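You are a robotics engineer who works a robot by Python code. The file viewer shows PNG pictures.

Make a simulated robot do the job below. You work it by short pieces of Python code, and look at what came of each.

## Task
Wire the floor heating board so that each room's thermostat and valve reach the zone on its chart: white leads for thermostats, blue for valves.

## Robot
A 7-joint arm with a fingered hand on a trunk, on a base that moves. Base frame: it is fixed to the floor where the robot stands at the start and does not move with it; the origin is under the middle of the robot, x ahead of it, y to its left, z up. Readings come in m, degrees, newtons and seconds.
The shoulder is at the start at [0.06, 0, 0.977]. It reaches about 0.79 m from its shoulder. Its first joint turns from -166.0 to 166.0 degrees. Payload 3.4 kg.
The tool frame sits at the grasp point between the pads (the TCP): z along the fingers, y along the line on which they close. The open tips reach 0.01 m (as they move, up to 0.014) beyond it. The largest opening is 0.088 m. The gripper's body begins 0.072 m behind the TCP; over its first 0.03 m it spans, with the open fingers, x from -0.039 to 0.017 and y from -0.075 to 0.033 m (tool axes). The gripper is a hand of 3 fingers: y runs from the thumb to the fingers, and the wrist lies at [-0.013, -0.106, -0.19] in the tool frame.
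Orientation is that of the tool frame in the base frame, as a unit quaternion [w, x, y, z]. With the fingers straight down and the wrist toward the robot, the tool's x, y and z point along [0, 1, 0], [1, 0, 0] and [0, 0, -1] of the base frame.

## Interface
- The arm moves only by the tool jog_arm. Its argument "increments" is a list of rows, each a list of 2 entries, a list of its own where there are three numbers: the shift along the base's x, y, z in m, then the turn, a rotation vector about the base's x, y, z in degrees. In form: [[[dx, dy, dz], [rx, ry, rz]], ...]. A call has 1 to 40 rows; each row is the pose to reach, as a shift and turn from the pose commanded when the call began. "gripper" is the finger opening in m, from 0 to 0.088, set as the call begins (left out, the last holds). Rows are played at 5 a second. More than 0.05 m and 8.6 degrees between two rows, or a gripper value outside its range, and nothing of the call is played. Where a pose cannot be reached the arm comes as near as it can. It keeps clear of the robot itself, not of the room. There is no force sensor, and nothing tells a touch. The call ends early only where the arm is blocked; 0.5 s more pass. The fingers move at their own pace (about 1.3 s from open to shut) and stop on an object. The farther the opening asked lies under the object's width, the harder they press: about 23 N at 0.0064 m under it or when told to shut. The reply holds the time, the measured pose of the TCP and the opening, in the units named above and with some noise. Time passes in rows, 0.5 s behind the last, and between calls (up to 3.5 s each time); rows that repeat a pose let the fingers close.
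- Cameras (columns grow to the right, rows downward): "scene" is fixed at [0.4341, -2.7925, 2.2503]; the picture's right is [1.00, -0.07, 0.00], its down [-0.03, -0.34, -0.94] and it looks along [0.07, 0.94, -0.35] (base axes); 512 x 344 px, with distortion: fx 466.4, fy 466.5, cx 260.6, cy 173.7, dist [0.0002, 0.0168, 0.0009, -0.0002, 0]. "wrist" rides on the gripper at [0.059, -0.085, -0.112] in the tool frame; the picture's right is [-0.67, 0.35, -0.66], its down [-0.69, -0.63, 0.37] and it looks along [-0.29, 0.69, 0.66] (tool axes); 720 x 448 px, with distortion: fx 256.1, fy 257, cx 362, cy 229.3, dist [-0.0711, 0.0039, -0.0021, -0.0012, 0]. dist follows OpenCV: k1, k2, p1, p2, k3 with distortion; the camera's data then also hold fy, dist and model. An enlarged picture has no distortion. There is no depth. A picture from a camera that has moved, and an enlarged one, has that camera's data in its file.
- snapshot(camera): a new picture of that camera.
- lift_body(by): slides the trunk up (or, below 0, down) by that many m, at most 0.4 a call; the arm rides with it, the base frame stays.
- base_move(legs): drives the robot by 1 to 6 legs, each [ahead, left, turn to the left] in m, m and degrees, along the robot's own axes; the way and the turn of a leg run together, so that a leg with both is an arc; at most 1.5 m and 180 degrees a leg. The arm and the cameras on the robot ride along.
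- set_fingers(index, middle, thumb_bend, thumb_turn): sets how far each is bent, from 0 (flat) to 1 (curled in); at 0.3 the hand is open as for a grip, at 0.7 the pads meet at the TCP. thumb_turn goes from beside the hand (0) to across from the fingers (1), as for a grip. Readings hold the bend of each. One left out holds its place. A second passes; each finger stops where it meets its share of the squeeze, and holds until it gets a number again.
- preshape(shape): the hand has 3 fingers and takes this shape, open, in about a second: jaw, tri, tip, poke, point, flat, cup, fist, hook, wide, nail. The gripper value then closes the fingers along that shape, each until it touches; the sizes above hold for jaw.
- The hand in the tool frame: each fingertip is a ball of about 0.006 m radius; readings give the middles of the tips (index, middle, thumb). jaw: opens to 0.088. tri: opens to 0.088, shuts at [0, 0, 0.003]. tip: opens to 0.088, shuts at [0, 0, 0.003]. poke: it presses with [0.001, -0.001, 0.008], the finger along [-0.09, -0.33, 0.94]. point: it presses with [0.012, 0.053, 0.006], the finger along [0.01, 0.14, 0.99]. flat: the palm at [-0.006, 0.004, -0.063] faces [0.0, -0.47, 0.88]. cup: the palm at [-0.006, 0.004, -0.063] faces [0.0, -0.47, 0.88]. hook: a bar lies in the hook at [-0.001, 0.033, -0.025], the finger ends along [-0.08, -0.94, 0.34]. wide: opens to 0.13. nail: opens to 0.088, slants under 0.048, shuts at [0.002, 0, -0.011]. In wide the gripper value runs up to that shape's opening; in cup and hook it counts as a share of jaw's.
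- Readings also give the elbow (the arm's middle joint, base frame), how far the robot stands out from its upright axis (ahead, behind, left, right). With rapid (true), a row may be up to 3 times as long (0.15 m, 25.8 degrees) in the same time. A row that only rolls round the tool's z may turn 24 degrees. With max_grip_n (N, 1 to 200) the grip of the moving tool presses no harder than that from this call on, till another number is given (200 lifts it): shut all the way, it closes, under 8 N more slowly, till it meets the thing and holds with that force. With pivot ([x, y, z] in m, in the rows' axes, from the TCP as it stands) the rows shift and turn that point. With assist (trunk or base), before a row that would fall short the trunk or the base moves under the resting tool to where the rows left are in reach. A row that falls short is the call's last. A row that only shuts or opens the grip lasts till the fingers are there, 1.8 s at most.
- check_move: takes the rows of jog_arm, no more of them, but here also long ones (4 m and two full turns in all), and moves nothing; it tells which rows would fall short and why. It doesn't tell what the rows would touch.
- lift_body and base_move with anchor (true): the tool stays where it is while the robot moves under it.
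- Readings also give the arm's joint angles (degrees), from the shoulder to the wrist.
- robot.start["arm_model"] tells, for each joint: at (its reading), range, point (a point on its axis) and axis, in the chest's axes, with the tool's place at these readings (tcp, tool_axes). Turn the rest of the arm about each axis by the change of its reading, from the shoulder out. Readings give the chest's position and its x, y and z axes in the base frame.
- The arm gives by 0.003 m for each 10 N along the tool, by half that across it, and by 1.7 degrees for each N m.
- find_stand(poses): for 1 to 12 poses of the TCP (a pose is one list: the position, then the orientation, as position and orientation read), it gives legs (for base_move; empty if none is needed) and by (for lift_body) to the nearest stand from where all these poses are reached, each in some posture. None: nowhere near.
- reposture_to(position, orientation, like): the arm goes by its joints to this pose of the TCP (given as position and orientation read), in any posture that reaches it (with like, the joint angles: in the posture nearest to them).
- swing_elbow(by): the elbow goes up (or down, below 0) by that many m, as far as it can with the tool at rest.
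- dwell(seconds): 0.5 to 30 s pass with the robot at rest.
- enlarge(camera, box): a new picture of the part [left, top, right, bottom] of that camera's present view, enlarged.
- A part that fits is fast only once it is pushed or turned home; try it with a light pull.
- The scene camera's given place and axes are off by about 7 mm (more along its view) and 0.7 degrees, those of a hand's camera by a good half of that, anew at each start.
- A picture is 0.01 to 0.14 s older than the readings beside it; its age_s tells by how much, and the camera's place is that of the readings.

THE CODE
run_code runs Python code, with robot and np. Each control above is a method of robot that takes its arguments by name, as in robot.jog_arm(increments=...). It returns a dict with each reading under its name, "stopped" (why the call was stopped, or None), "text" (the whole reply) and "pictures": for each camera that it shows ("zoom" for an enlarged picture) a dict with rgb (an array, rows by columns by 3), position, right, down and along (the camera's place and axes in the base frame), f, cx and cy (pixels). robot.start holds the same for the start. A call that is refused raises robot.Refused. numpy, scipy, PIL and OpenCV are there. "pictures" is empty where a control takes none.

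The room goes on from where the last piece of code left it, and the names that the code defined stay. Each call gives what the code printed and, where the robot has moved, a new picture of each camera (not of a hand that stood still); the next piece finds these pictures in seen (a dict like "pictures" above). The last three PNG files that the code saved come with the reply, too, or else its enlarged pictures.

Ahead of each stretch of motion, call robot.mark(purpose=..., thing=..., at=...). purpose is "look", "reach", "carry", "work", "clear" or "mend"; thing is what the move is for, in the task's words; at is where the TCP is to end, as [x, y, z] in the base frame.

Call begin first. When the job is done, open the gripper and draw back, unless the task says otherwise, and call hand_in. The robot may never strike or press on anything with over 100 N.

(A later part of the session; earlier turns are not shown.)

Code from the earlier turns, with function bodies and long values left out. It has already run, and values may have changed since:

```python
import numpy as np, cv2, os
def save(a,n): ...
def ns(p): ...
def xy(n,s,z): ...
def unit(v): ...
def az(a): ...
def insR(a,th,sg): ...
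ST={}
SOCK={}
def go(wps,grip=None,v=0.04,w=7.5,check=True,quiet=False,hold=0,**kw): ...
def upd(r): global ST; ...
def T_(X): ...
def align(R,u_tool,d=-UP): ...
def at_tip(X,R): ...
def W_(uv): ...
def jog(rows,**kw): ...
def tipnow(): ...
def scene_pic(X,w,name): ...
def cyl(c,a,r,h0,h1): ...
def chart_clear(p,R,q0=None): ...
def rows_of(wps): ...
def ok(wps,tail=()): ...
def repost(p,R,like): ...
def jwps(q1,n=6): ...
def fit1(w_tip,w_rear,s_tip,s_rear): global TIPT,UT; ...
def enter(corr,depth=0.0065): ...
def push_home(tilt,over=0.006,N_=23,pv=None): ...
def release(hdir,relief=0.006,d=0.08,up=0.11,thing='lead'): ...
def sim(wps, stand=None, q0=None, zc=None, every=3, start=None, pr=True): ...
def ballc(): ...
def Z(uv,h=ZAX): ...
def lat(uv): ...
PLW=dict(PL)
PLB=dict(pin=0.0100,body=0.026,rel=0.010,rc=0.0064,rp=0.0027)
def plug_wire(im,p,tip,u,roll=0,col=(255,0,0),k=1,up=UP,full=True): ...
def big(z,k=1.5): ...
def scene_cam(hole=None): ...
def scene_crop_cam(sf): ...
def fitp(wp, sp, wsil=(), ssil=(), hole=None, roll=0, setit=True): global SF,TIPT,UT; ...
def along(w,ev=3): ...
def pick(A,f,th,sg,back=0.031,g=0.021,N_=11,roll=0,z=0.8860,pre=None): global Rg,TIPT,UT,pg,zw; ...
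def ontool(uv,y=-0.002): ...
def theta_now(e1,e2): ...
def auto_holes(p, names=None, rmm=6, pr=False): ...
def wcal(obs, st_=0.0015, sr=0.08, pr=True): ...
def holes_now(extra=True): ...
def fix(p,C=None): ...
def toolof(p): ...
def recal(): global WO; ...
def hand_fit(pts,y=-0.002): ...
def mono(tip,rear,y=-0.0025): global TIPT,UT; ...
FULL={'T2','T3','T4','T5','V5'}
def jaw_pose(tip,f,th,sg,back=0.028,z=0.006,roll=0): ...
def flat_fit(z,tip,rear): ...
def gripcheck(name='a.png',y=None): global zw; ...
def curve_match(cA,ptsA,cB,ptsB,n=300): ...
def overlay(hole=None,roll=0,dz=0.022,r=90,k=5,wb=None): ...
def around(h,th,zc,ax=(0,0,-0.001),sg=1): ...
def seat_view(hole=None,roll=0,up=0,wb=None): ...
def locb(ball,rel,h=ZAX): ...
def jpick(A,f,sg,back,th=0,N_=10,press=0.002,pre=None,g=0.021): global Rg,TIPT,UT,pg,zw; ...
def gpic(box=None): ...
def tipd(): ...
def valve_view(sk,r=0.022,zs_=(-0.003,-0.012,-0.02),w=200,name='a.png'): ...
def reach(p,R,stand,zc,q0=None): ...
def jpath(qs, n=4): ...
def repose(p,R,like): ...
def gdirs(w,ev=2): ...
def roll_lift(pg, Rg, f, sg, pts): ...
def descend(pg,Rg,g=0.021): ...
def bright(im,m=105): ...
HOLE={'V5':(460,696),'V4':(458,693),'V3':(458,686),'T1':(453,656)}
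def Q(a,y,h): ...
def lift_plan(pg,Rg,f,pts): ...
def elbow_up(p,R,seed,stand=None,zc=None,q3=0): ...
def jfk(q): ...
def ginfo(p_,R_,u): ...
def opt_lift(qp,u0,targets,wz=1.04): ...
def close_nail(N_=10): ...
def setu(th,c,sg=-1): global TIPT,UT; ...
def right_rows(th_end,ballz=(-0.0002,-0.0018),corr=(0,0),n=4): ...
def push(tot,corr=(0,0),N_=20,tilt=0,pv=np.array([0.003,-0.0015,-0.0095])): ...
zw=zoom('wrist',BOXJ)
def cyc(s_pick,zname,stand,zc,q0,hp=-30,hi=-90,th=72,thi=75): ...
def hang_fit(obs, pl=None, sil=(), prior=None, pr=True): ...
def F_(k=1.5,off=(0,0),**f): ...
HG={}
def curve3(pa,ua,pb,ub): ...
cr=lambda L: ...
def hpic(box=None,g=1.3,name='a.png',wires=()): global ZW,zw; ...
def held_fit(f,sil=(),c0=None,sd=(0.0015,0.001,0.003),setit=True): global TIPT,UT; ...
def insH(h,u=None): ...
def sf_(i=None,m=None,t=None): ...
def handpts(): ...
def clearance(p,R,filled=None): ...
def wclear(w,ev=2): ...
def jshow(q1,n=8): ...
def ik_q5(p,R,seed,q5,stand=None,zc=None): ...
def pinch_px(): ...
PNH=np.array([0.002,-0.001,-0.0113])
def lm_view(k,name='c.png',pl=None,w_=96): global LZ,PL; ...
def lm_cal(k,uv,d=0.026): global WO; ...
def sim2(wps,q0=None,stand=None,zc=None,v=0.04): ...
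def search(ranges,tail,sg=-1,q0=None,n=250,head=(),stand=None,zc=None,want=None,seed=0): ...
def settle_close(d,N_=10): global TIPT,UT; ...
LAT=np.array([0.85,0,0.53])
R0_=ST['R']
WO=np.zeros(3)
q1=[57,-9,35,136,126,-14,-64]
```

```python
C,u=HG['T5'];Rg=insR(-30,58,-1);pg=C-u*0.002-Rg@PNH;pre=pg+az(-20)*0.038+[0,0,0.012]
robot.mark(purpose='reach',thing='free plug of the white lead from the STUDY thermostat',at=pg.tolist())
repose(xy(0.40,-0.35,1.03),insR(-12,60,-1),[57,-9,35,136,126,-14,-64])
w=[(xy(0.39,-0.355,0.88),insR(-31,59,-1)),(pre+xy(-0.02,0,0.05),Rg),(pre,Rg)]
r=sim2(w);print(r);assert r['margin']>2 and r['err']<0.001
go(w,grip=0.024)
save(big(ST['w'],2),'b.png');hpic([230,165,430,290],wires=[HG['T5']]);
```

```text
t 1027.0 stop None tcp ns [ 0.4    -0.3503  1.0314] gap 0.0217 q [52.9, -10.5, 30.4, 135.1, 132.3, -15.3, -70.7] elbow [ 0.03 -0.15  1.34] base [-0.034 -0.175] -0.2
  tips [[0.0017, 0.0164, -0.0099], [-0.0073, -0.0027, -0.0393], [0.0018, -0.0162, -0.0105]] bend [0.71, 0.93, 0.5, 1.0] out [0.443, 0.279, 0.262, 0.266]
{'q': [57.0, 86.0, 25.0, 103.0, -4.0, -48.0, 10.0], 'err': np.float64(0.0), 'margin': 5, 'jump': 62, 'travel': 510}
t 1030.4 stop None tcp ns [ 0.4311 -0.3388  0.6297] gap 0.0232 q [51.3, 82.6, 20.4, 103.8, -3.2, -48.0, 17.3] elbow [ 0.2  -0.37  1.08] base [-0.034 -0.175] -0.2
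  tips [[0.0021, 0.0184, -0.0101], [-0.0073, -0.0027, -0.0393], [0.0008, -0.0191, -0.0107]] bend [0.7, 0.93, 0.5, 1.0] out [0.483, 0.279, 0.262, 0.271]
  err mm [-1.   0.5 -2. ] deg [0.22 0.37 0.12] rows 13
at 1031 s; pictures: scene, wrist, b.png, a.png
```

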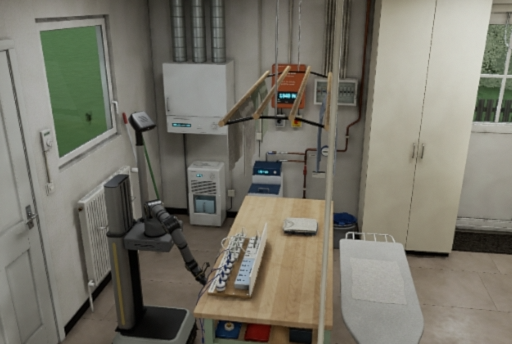

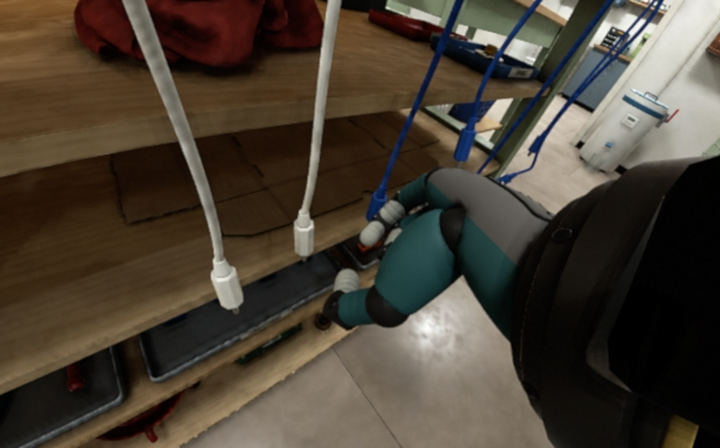

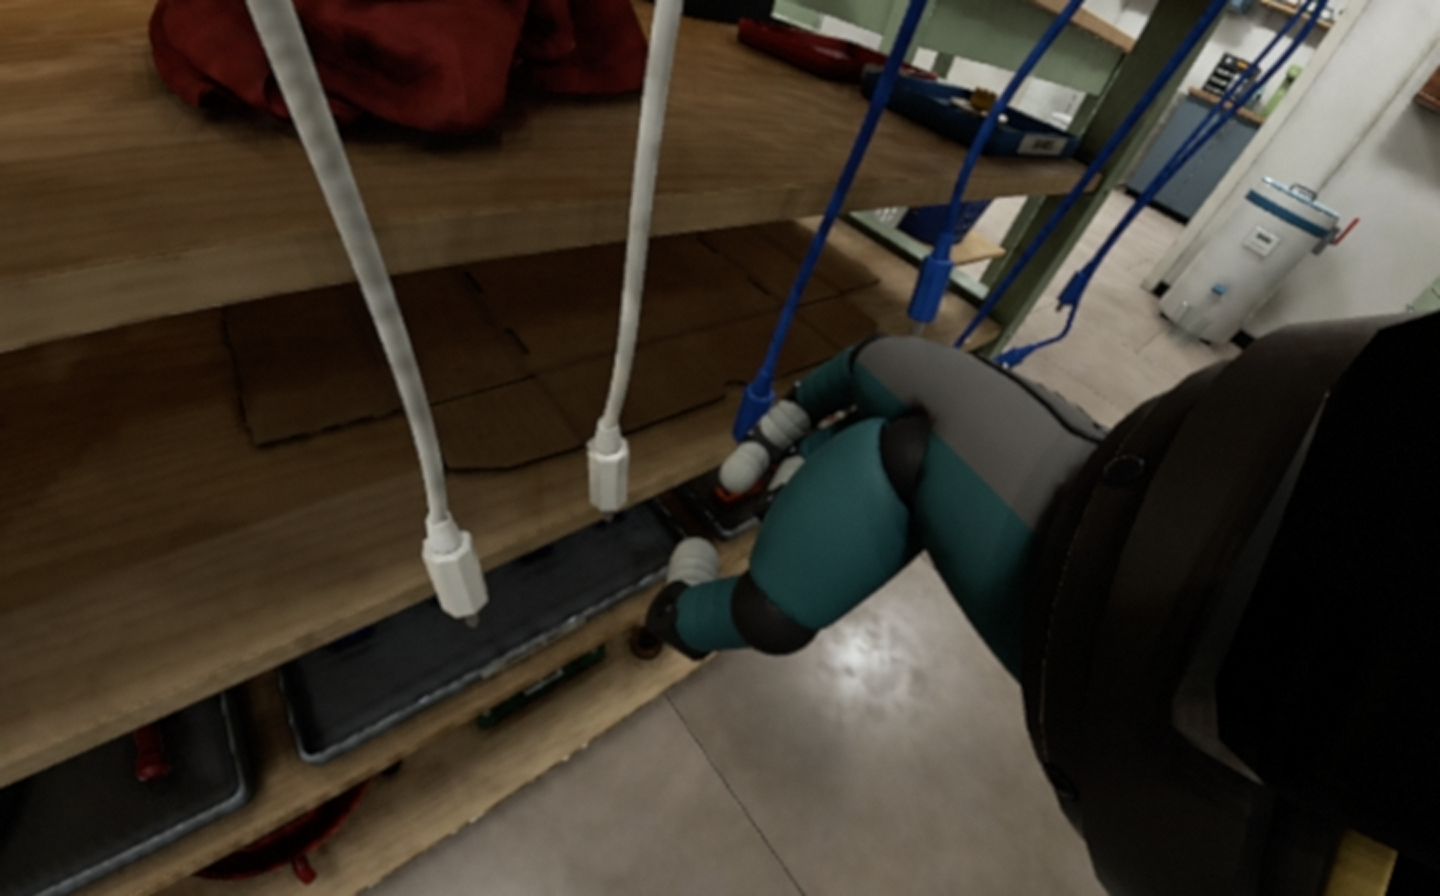

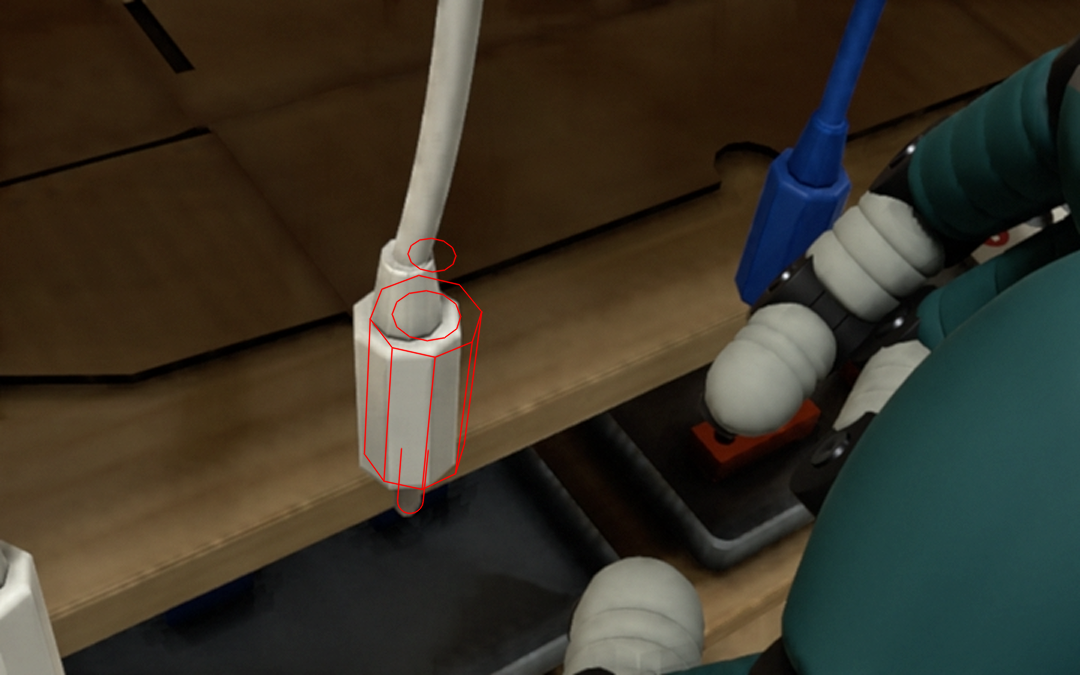

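```python
def approach(obs,prior,sil=(),h=-30,th=58,sg=-1,back=0.002,pz=0.0015):
    global C,u,Rg,pg
    C,u=hang_fit(obs,sil=sil,prior=(prior,np.array([0.005,0.005,pz])))
    Rg=align(insR(h,th,sg),unit([sg*np.cos(np.radians(th)),0,np.sin(np.radians(th))]),u);pg=C-u*back-Rg@PNH
    go([(pg+az(h)*0.014+[0,0,0.003],Rg),(pg,Rg)],v=0.012)
    hpic([290,205,410,280],g=1.2,wires=[(C,u)]);print(T_(C),pinch_px())
HW7=fix(ST['w'])
approach([(ZW,F_(rel=(408,252),rear=(407,314),front=(408,460),ball=(408,503)),0.0002)],HG['T5'][0],[(ZW,[W_(a) for a in[(354,320),(360,460),(461,330),(456,460)]])])
```

```text
C [ 0.4634 -0.3257  0.6292] u [-0.02 -0.04 -1.  ] sd [1.  0.7 1.4] [0.01 0.01 0.01] cost 12.7
t 1036.4 stop None tcp ns [ 0.4682 -0.3264  0.6213] gap 0.0232 q [44.0, 85.5, 21.6, 96.0, 5.5, -46.8, 13.0] elbow [ 0.22 -0.35  1.07] base [-0.034 -0.175] -0.2
  tips [[0.0021, 0.0184, -0.0101], [-0.0073, -0.0027, -0.0393], [0.0008, -0.0191, -0.0107]] bend [0.7, 0.93, 0.5, 1.0] out [0.521, 0.279, 0.262, 0.266]
  err mm [ 0.9 -1.6  0.9] deg [-0.07 -0.38 -0.12] rows 6
[ 0.6 -2.8 -8.8] [[707.0, 279.0], [522.0, 695.0]]
at 1036 s; pictures: scene, wrist, a.png
```

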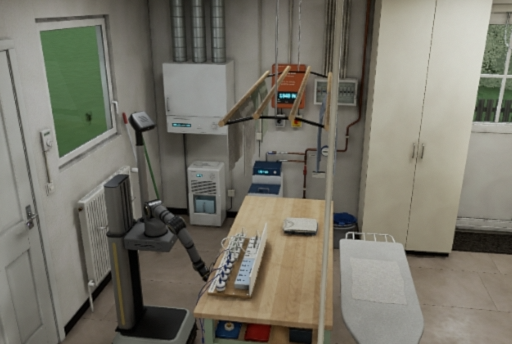

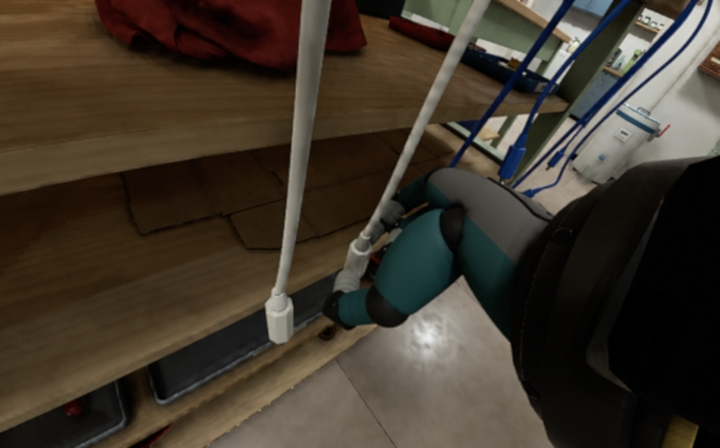

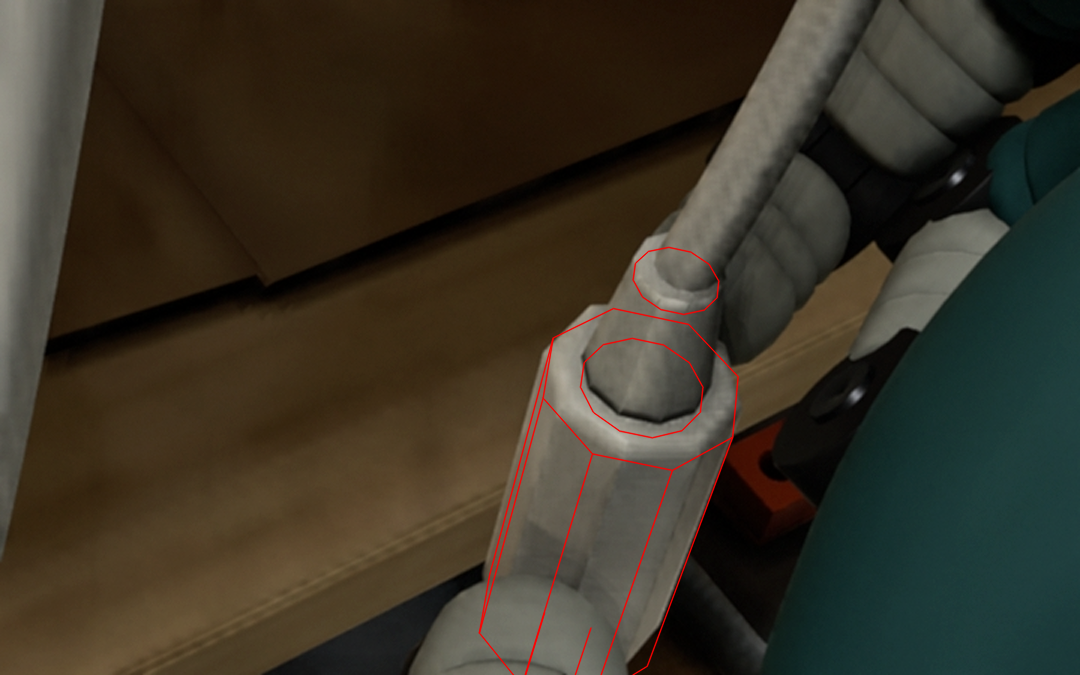

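```python
sk=SOCK['ZT4'];UT=ST['R'].T@u;TIPT=ST['R'].T@(C+u*0.0265-ST['p'])
Ri=insH(-30);ph=at_tip(sk+[0,0,0.008],Ri);print(clearance(ph-[0,0,0.023],Ri))
top=(xy(0.56,-0.33,1.12),insH(-38))
want=lambda q:(q[1]<0)*300
w,r=search([[(0.385,0.40),(-0.37,-0.31),(0.86,0.91),(-45,-25),(56,68)],[(0.42,0.47),(-0.36,-0.30),(1.04,1.08),(-55,-30),(56,72)]],[top,(ph+xy(-0.01,0,0.06),Ri),(ph,Ri)],head=[(xy(0.42,-0.338,0.675),Rg)],n=200,want=want)
assert r['margin']>2 and r['jump']<30 and r['err']<0.001
settle_close(np.zeros(3));save(np.clip(big(zw)*1.2,0,255).astype(np.uint8),'c.png');assert tipd()>19.5
robot.mark(purpose='carry',thing='white lead from the STUDY thermostat to thermostat zone 4',at=(sk+[0,0,0.008]).tolist())
go(w[:-2],v=0.035);print(tipd())
hpic([290,205,410,280],g=1.0,wires=[(tipnow()-ST['R']@UT*0.0265,ST['R']@UT)]);s=scene_pic(xy(0.55,-0.33,1.03),90,'b.png')
```

```text
{'ring': ('T4', 18), 'drum': ('T4', 78), 'cam': ('T3', 89), 'body': ('T4', 10), 'fing': ('floor', 9), 'brk': ('T4', 86)}
[[0.386, -0.37, 0.864, -33.994, 68.0], [0.465, -0.353, 1.06, -41.869, 71.502]] {'q': [15.0, 47.0, 0.0, 71.0, -26.0, 16.0, 78.0], 'err': np.float64(0.0), 'margin': 11, 'jump': 10, 'travel': 551}
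t 1041.6 stop None tcp ns [ 0.4682 -0.3264  0.6213] gap 0.008 q [44.0, 85.5, 21.6, 96.0, 5.5, -46.8, 13.0] elbow [ 0.22 -0.35  1.07] base [-0.034 -0.175] -0.2
  tips [[0.0033, 0.0077, -0.0101], [-0.0074, -0.0032, -0.0445], [0.0019, -0.013, -0.0116]] bend [0.74, 0.97, 0.5, 1.0] out [0.519, 0.279, 0.262, 0.266]
tipd 20.7
t 1046.1 stop None tcp ns [ 0.5584 -0.3273  1.1209] gap 0.0071 q [25.2, 13.7, 6.3, 92.1, 1.4, 27.1, 42.1] elbow [ 0.11 -0.21  1.33] base [-0.034 -0.175] -0.2
  tips [[0.0033, 0.0077, -0.0101], [-0.0076, -0.0027, -0.05], [0.0029, -0.0135, -0.0123]] bend [0.74, 1.0, 0.5, 1.0] out [0.614, 0.279, 0.262, 0.266]
  err mm [-1.6  2.7  0.9] deg [-0.03  0.45 -0.05] rows 20
21.2
at 1046 s; pictures: scene, wrist, c.png, a.png, b.png
```

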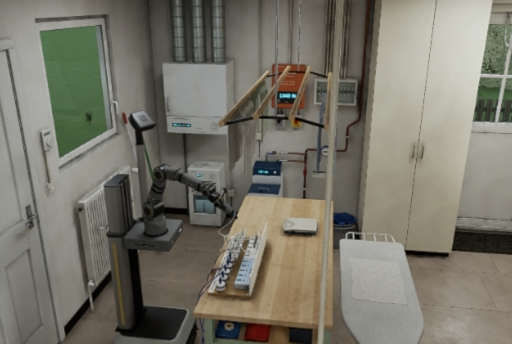

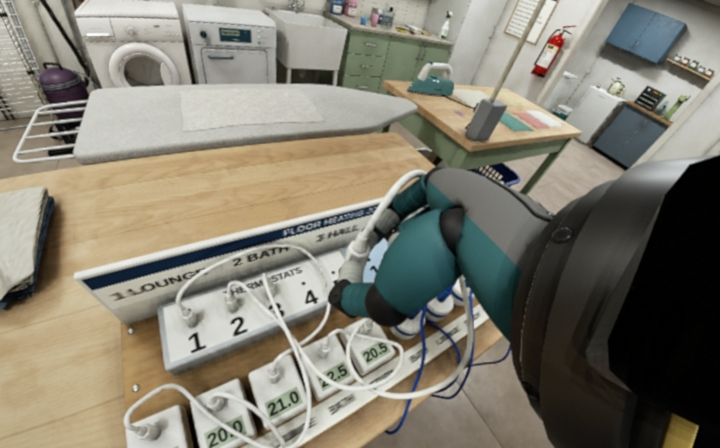

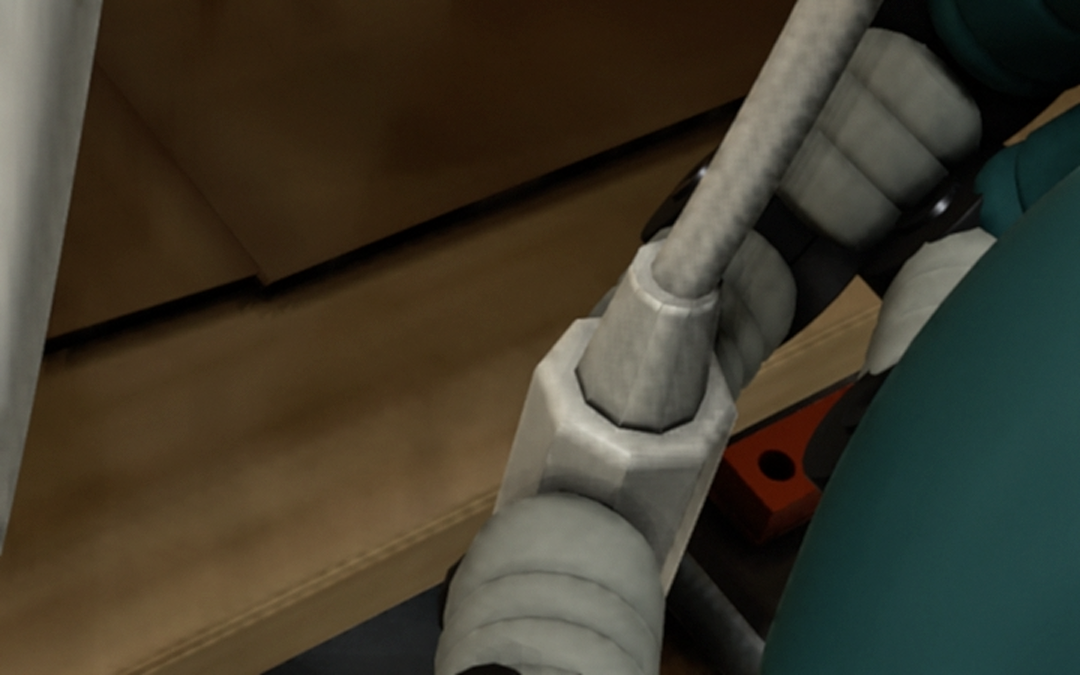

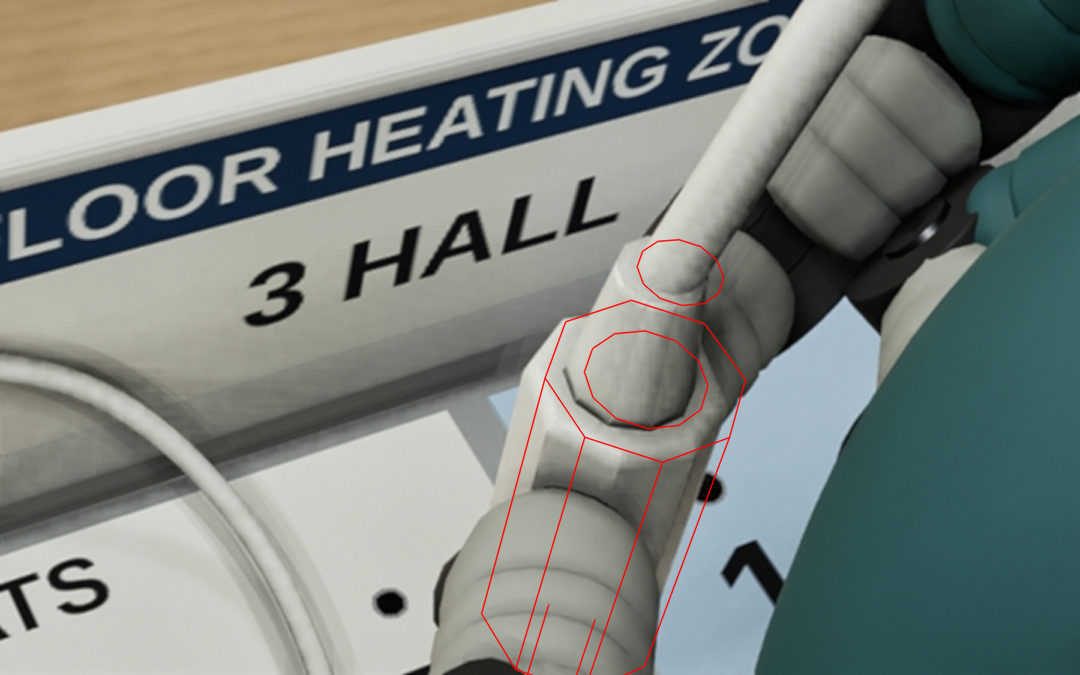

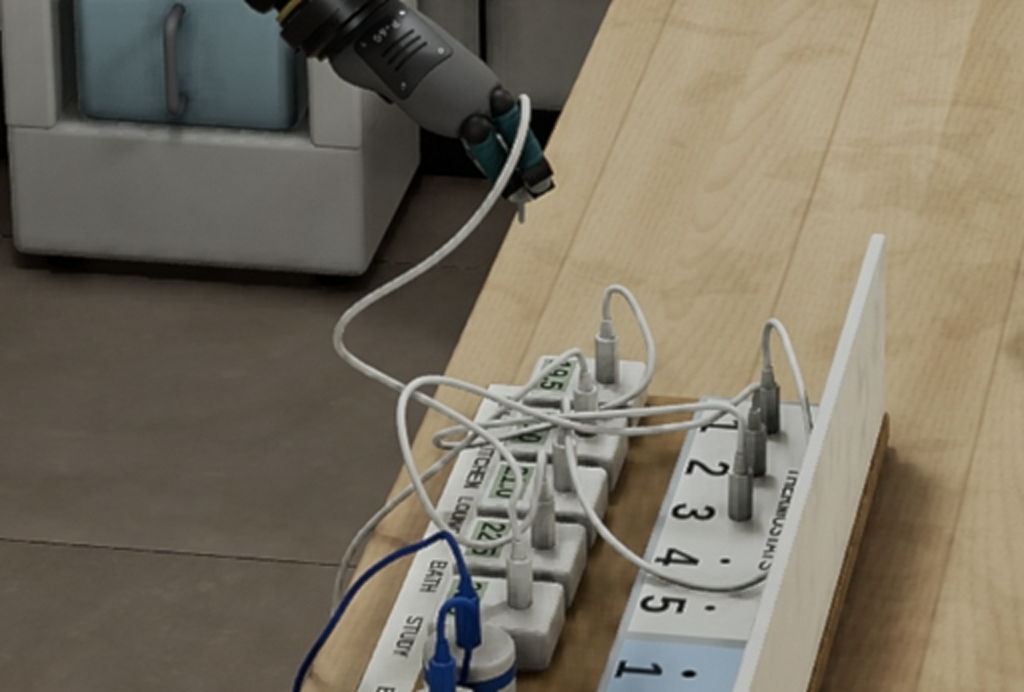

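```python
TIPT=TIPT+LAT*0.0008
Ri=insH(-30);ph=at_tip(sk+[0,0,0.008],Ri)
go([(xy(0.63,-0.343,1.07),Ri),(ph+xy(-0.004,0,0.035),Ri),(ph,Ri)],v=0.03);print(tipd())
overlay(wb=[290,205,410,280]);lm_view('ZT3')
```

```text
t 1052.2 stop None tcp ns [ 0.6644 -0.3484  0.9556] gap 0.0069 q [10.6, 48.3, -8.0, 71.0, -9.5, 13.9, 65.6] elbow [ 0.24 -0.22  1.23] base [-0.034 -0.175] -0.2
  tips [[0.0033, 0.0077, -0.0101], [-0.0076, -0.0027, -0.05], [0.0021, -0.0135, -0.0125]] bend [0.74, 1.0, 0.5, 1.0] out [0.714, 0.279, 0.262, 0.266]
  err mm [ 3.1 -1.7 -1.2] deg [-0.07 -0.21  0.22] rows 9
21.2
sock in wrist pic [521.5325 797.7986] in scene pic [450.1255 668.3776]
tip-sock [ 3.2 -1.8  6.8] u [ 0.0039 -0.0004 -1.    ]
mm per px 0.061175813553556946
at 1054 s; pictures: scene, wrist, a.png, b.png, c.png
```

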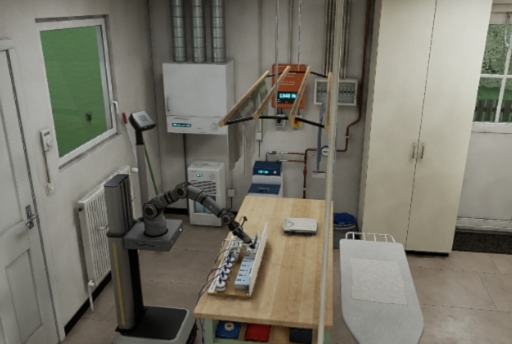

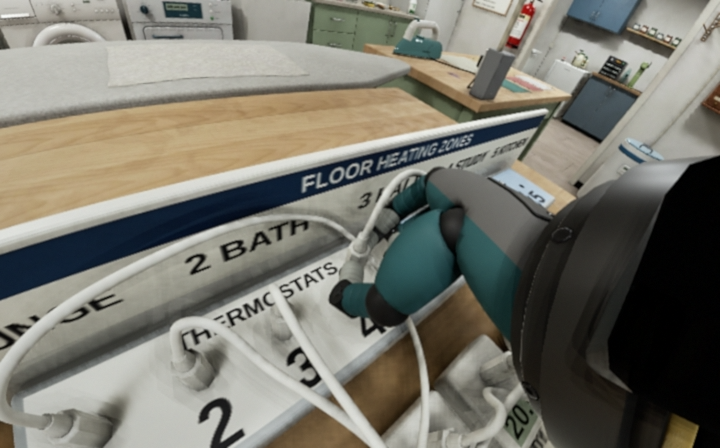

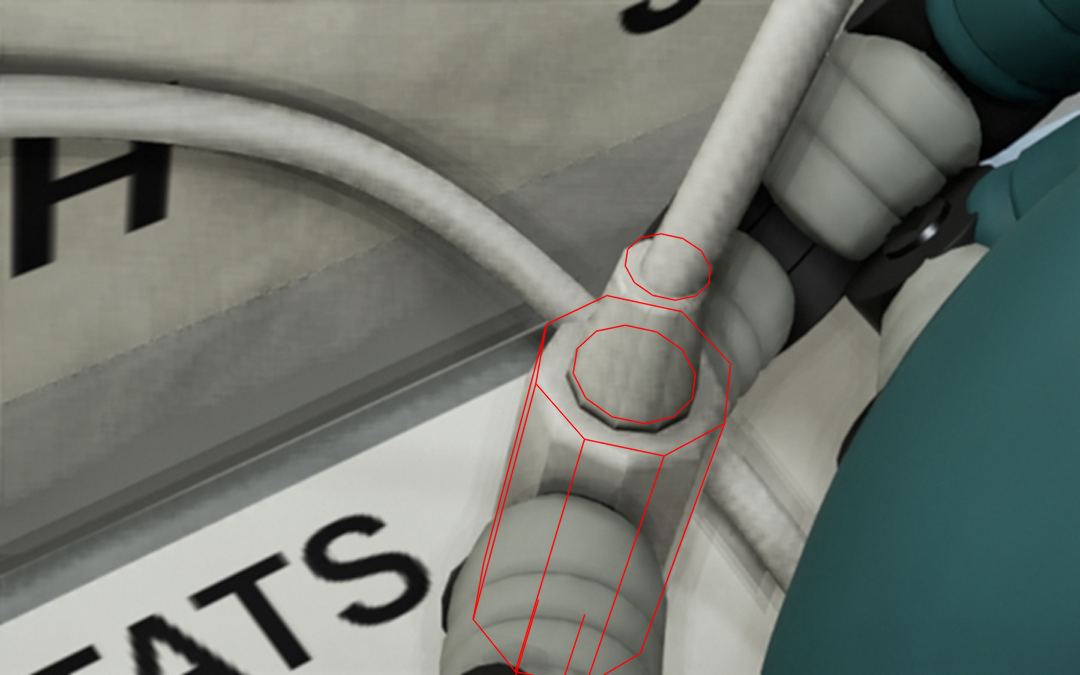

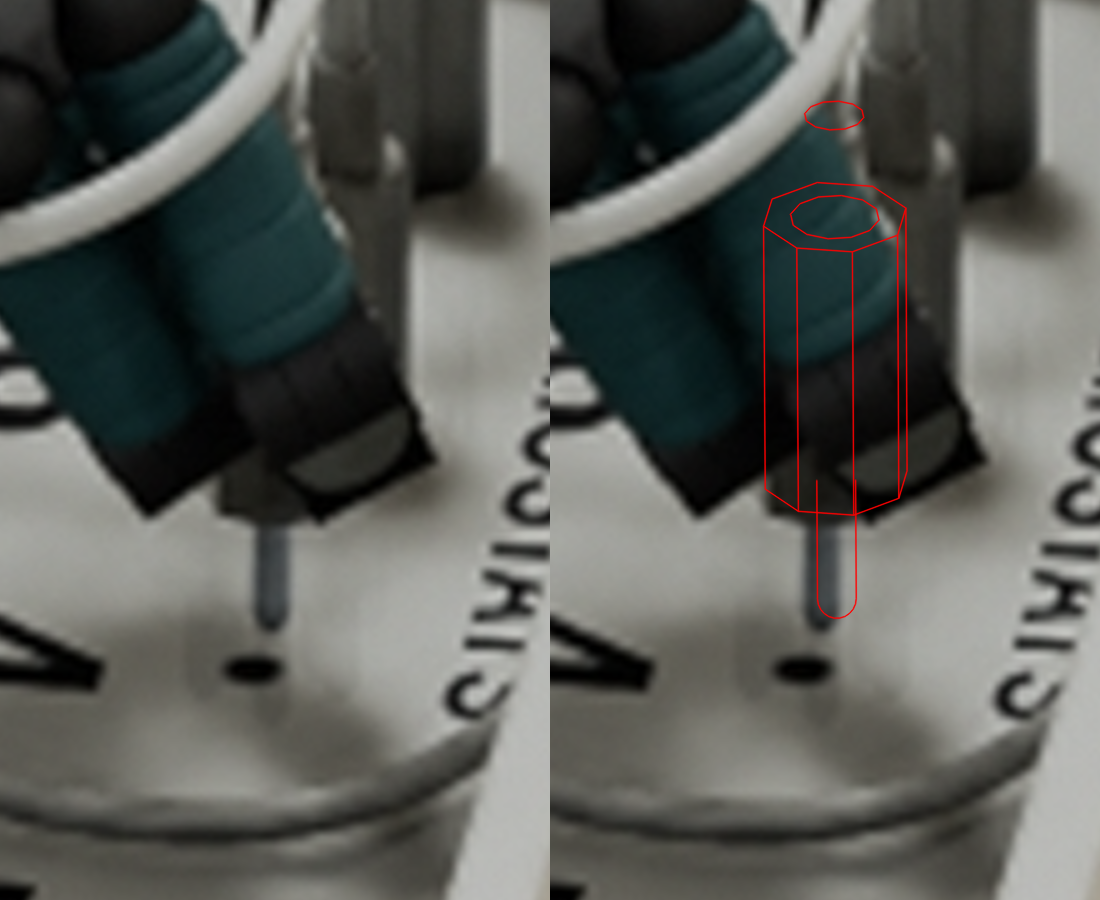

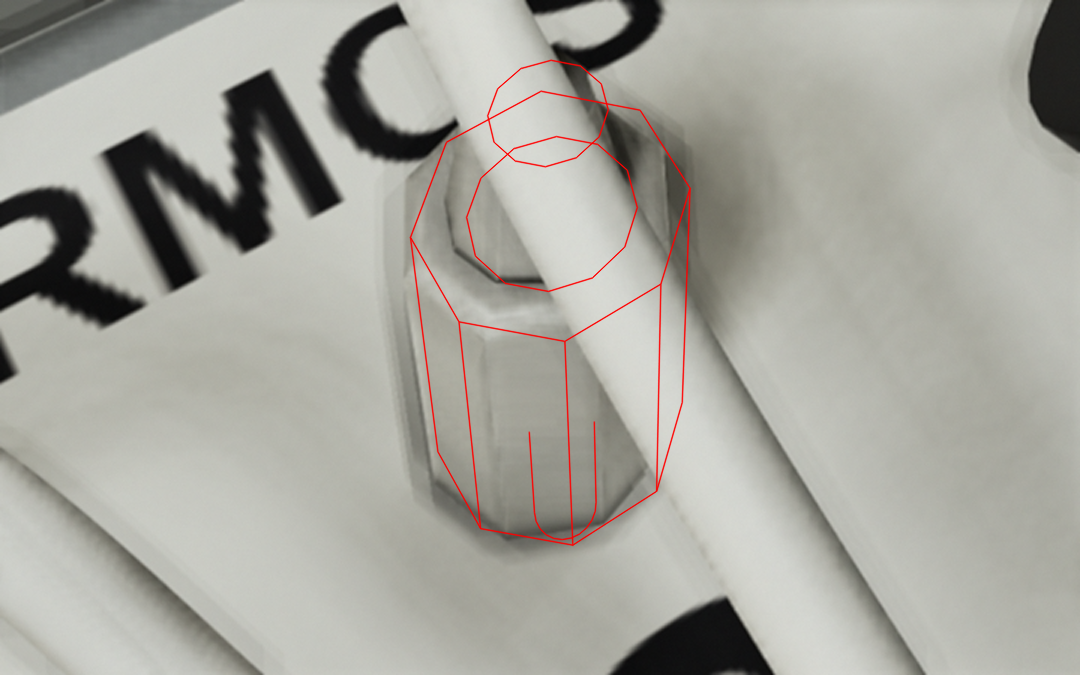

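```python
HOLE['ZT4']=(452,669);lm_cal('ZT3',(546,424),0)
T,u=fitp(dict(rel=(661,271),rear=(631,380)),dict(ball=(471,616),front=(469,487)),wsil=[[(527,390),(497,510),(722,440),(668,590)]],hole=HOLE['ZT4'])
robot.mark(purpose='work',thing='white plug into thermostat zone 4',at=(sk+[0,0,0.008]).tolist())
e=T-sk;jog([-e*[0.8,0.8,0.3],-e+[0,0,0.0013]])
overlay(HOLE['ZT4'],wb=[290,205,410,280]);lm_view('ZT3')
```

```text
WO += [-0.54 -0.62 -0.09]
res [-0.   0.4  1.4  0.1  0.9 -1.2 -0.5  0.5  1.1 -1.   0.3  1.5 -0.9  0.5]
u ns [-0.0118 -0.0059 -0.9999] u tool [-0.5486 -0.0061  0.836 ] th 56.7 tip tool [-13.9  -2.2  14.3] tip-sock [ 2.  -2.6  5.9] sd [0.22 0.37 0.42]
t 1054.3 stop None tcp ns [ 0.6606 -0.3461  0.9523] gap 0.0069 q [9.8, 48.0, -8.8, 72.3, -9.5, 13.0, 66.3] elbow [ 0.24 -0.22  1.23] base [-0.034 -0.175] -0.2
  tips [[0.0033, 0.0077, -0.0101], [-0.0076, -0.0027, -0.05], [0.0021, -0.0135, -0.0125]] bend [0.74, 1.0, 0.5, 1.0] out [0.712, 0.279, 0.262, 0.266]
sock in wrist pic [523.2078 722.6521] in scene pic [450.1255 668.3776]
tip-sock [-1.2  0.3  2.6] u [-0.0111 -0.0051 -0.9999]
mm per px 0.05987586603303483
at 1056 s; pictures: scene, wrist, a.png, b.png, c.png
```

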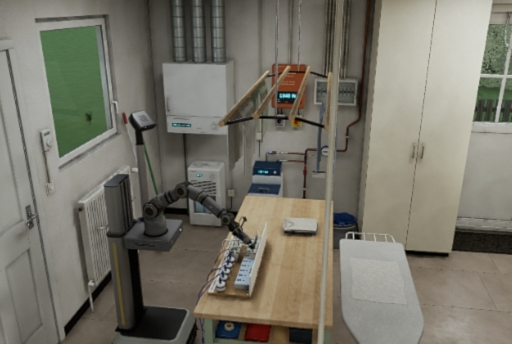

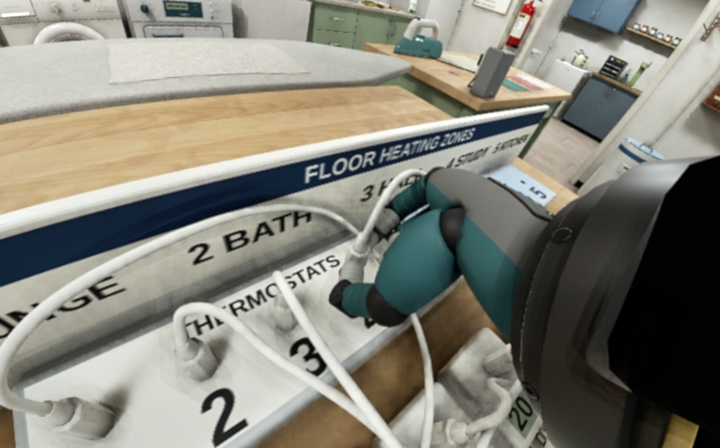

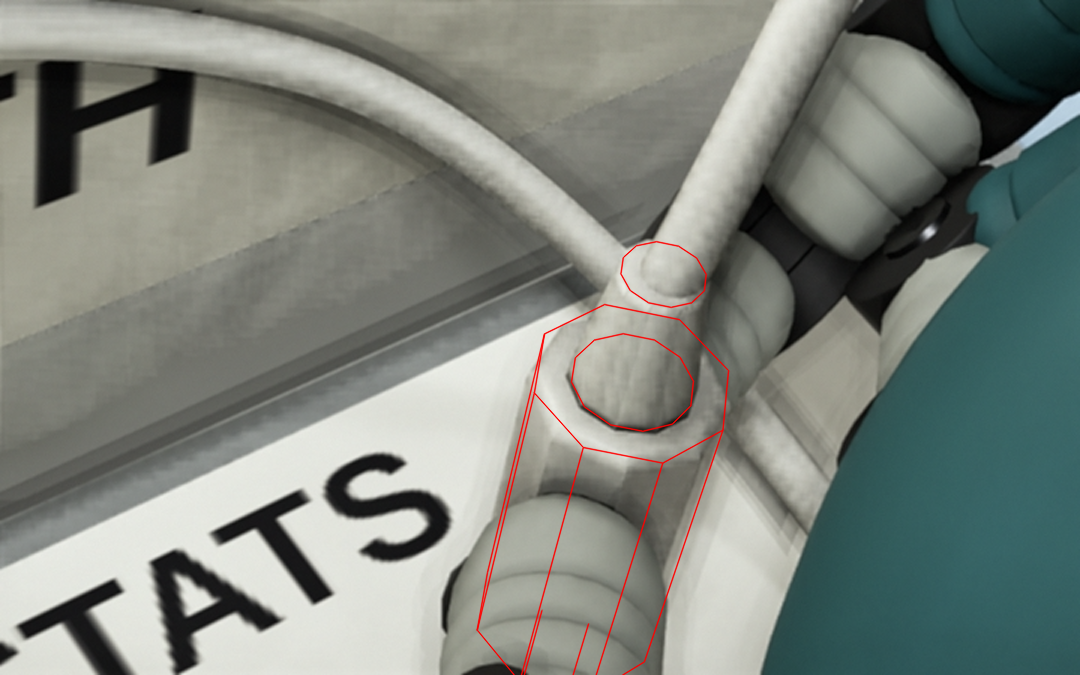

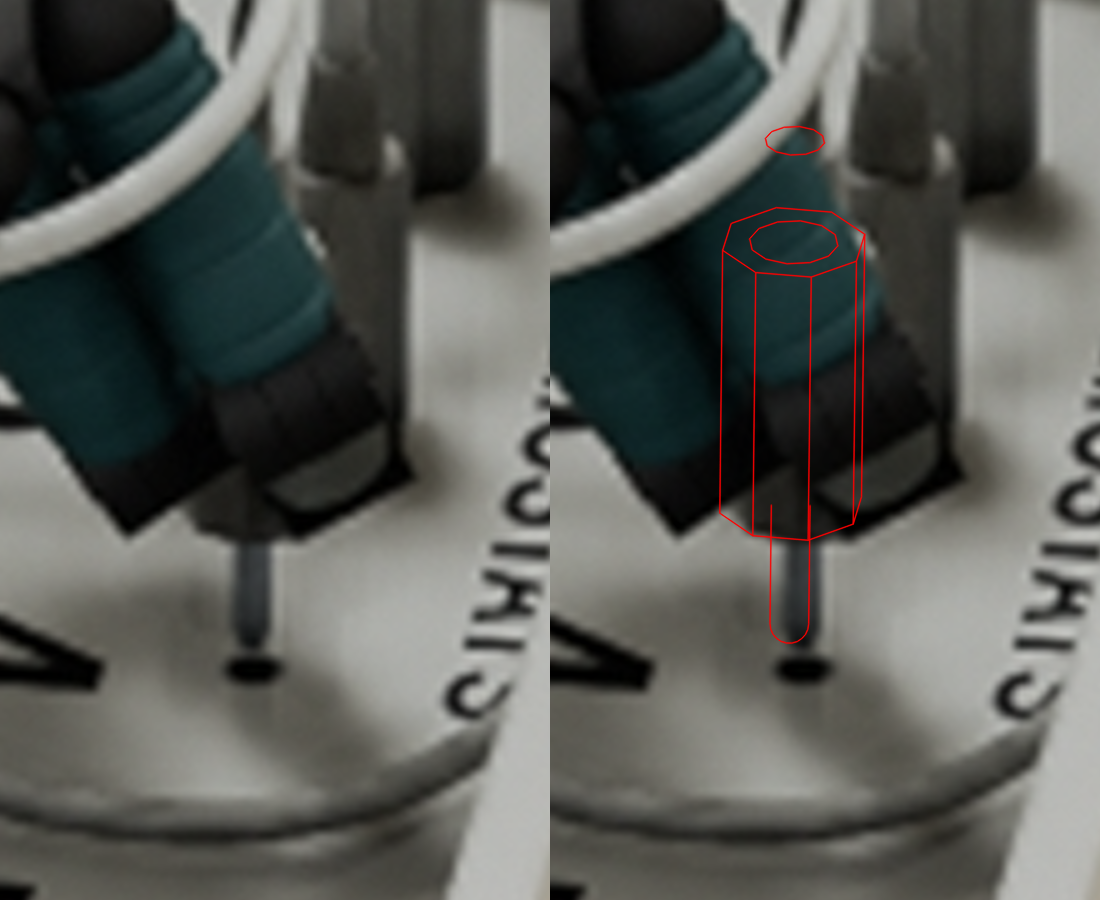

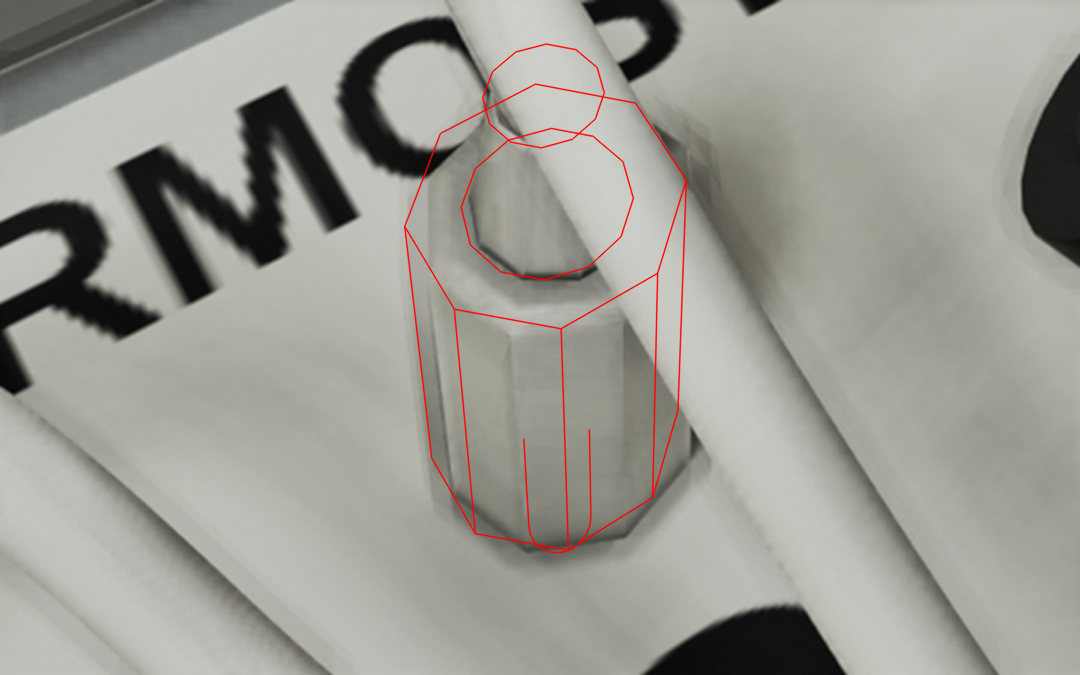

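```python
import inspect
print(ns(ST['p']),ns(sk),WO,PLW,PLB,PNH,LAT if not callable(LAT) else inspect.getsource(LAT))
overlay((452,669),wb=[290,205,410,280])
```

```text
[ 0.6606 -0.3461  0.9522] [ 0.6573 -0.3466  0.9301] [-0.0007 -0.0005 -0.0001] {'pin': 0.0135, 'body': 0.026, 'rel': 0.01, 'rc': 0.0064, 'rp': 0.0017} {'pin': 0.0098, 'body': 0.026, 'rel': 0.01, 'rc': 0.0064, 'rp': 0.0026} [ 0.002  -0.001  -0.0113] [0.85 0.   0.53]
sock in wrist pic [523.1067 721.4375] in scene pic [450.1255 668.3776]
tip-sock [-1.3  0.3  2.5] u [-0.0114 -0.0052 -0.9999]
at 1059 s; pictures: a.png, b.png
```

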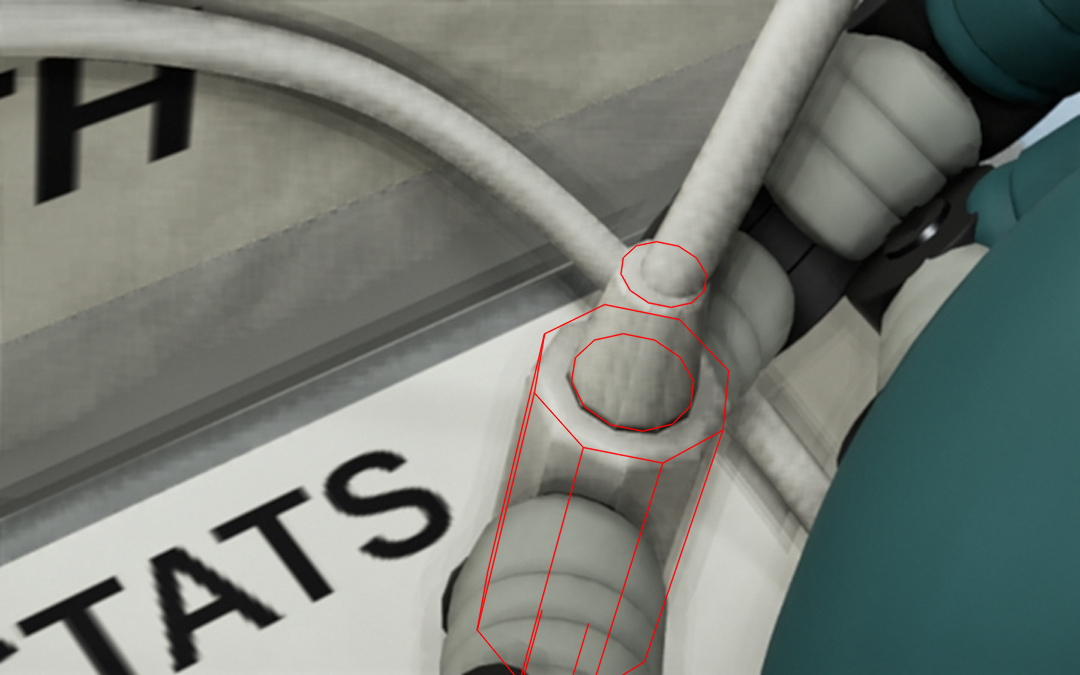

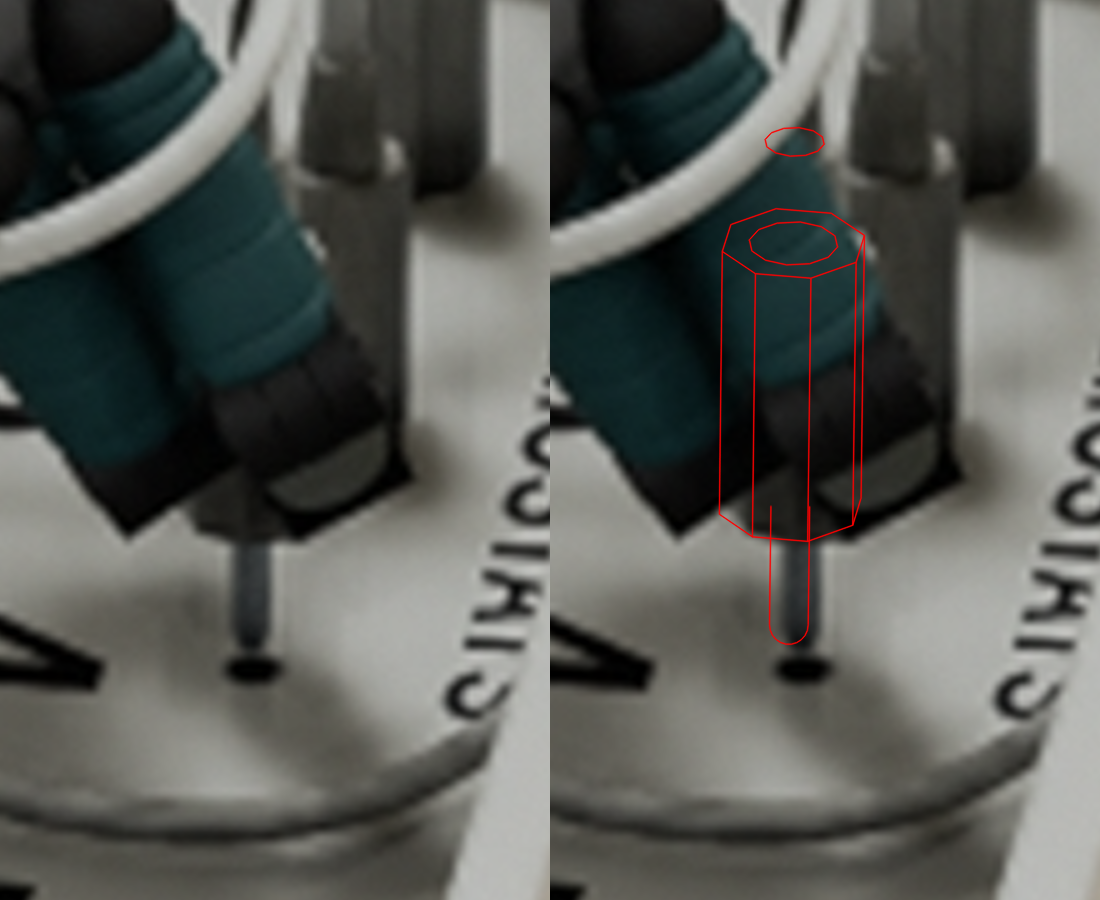

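```python
c=xy(0.0,-0.3,0)*1e-3
p0=ST['p'].copy()
jog([c+[0,0,-0.0012],c+[0,0,-0.003],c+[0,0,-0.0048],c+[0,0,-0.006]])
print((ns(ST['p']-p0)*1e3).round(1),tipd())
overlay((452,669),wb=[290,205,410,280])
```

```text
t 1064.1 stop None tcp ns [ 0.6603 -0.3474  0.946 ] gap 0.0066 q [9.6, 48.5, -9.2, 72.9, -9.4, 11.9, 66.5] elbow [ 0.24 -0.22  1.23] base [-0.034 -0.175] -0.2
  tips [[0.0033, 0.0077, -0.0101], [-0.0076, -0.0027, -0.05], [0.0021, -0.0135, -0.0125]] bend [0.74, 1.0, 0.5, 1.0] out [0.71, 0.279, 0.262, 0.266]
[-0.3 -1.3 -6.1] 21.2
sock in wrist pic [519.2434 683.5864] in scene pic [450.1255 668.3776]
tip-sock [-1.6 -1.1 -3.6] u [-0.0104 -0.0077 -0.9999]
at 1064 s; pictures: scene, wrist, a.png, b.png
```

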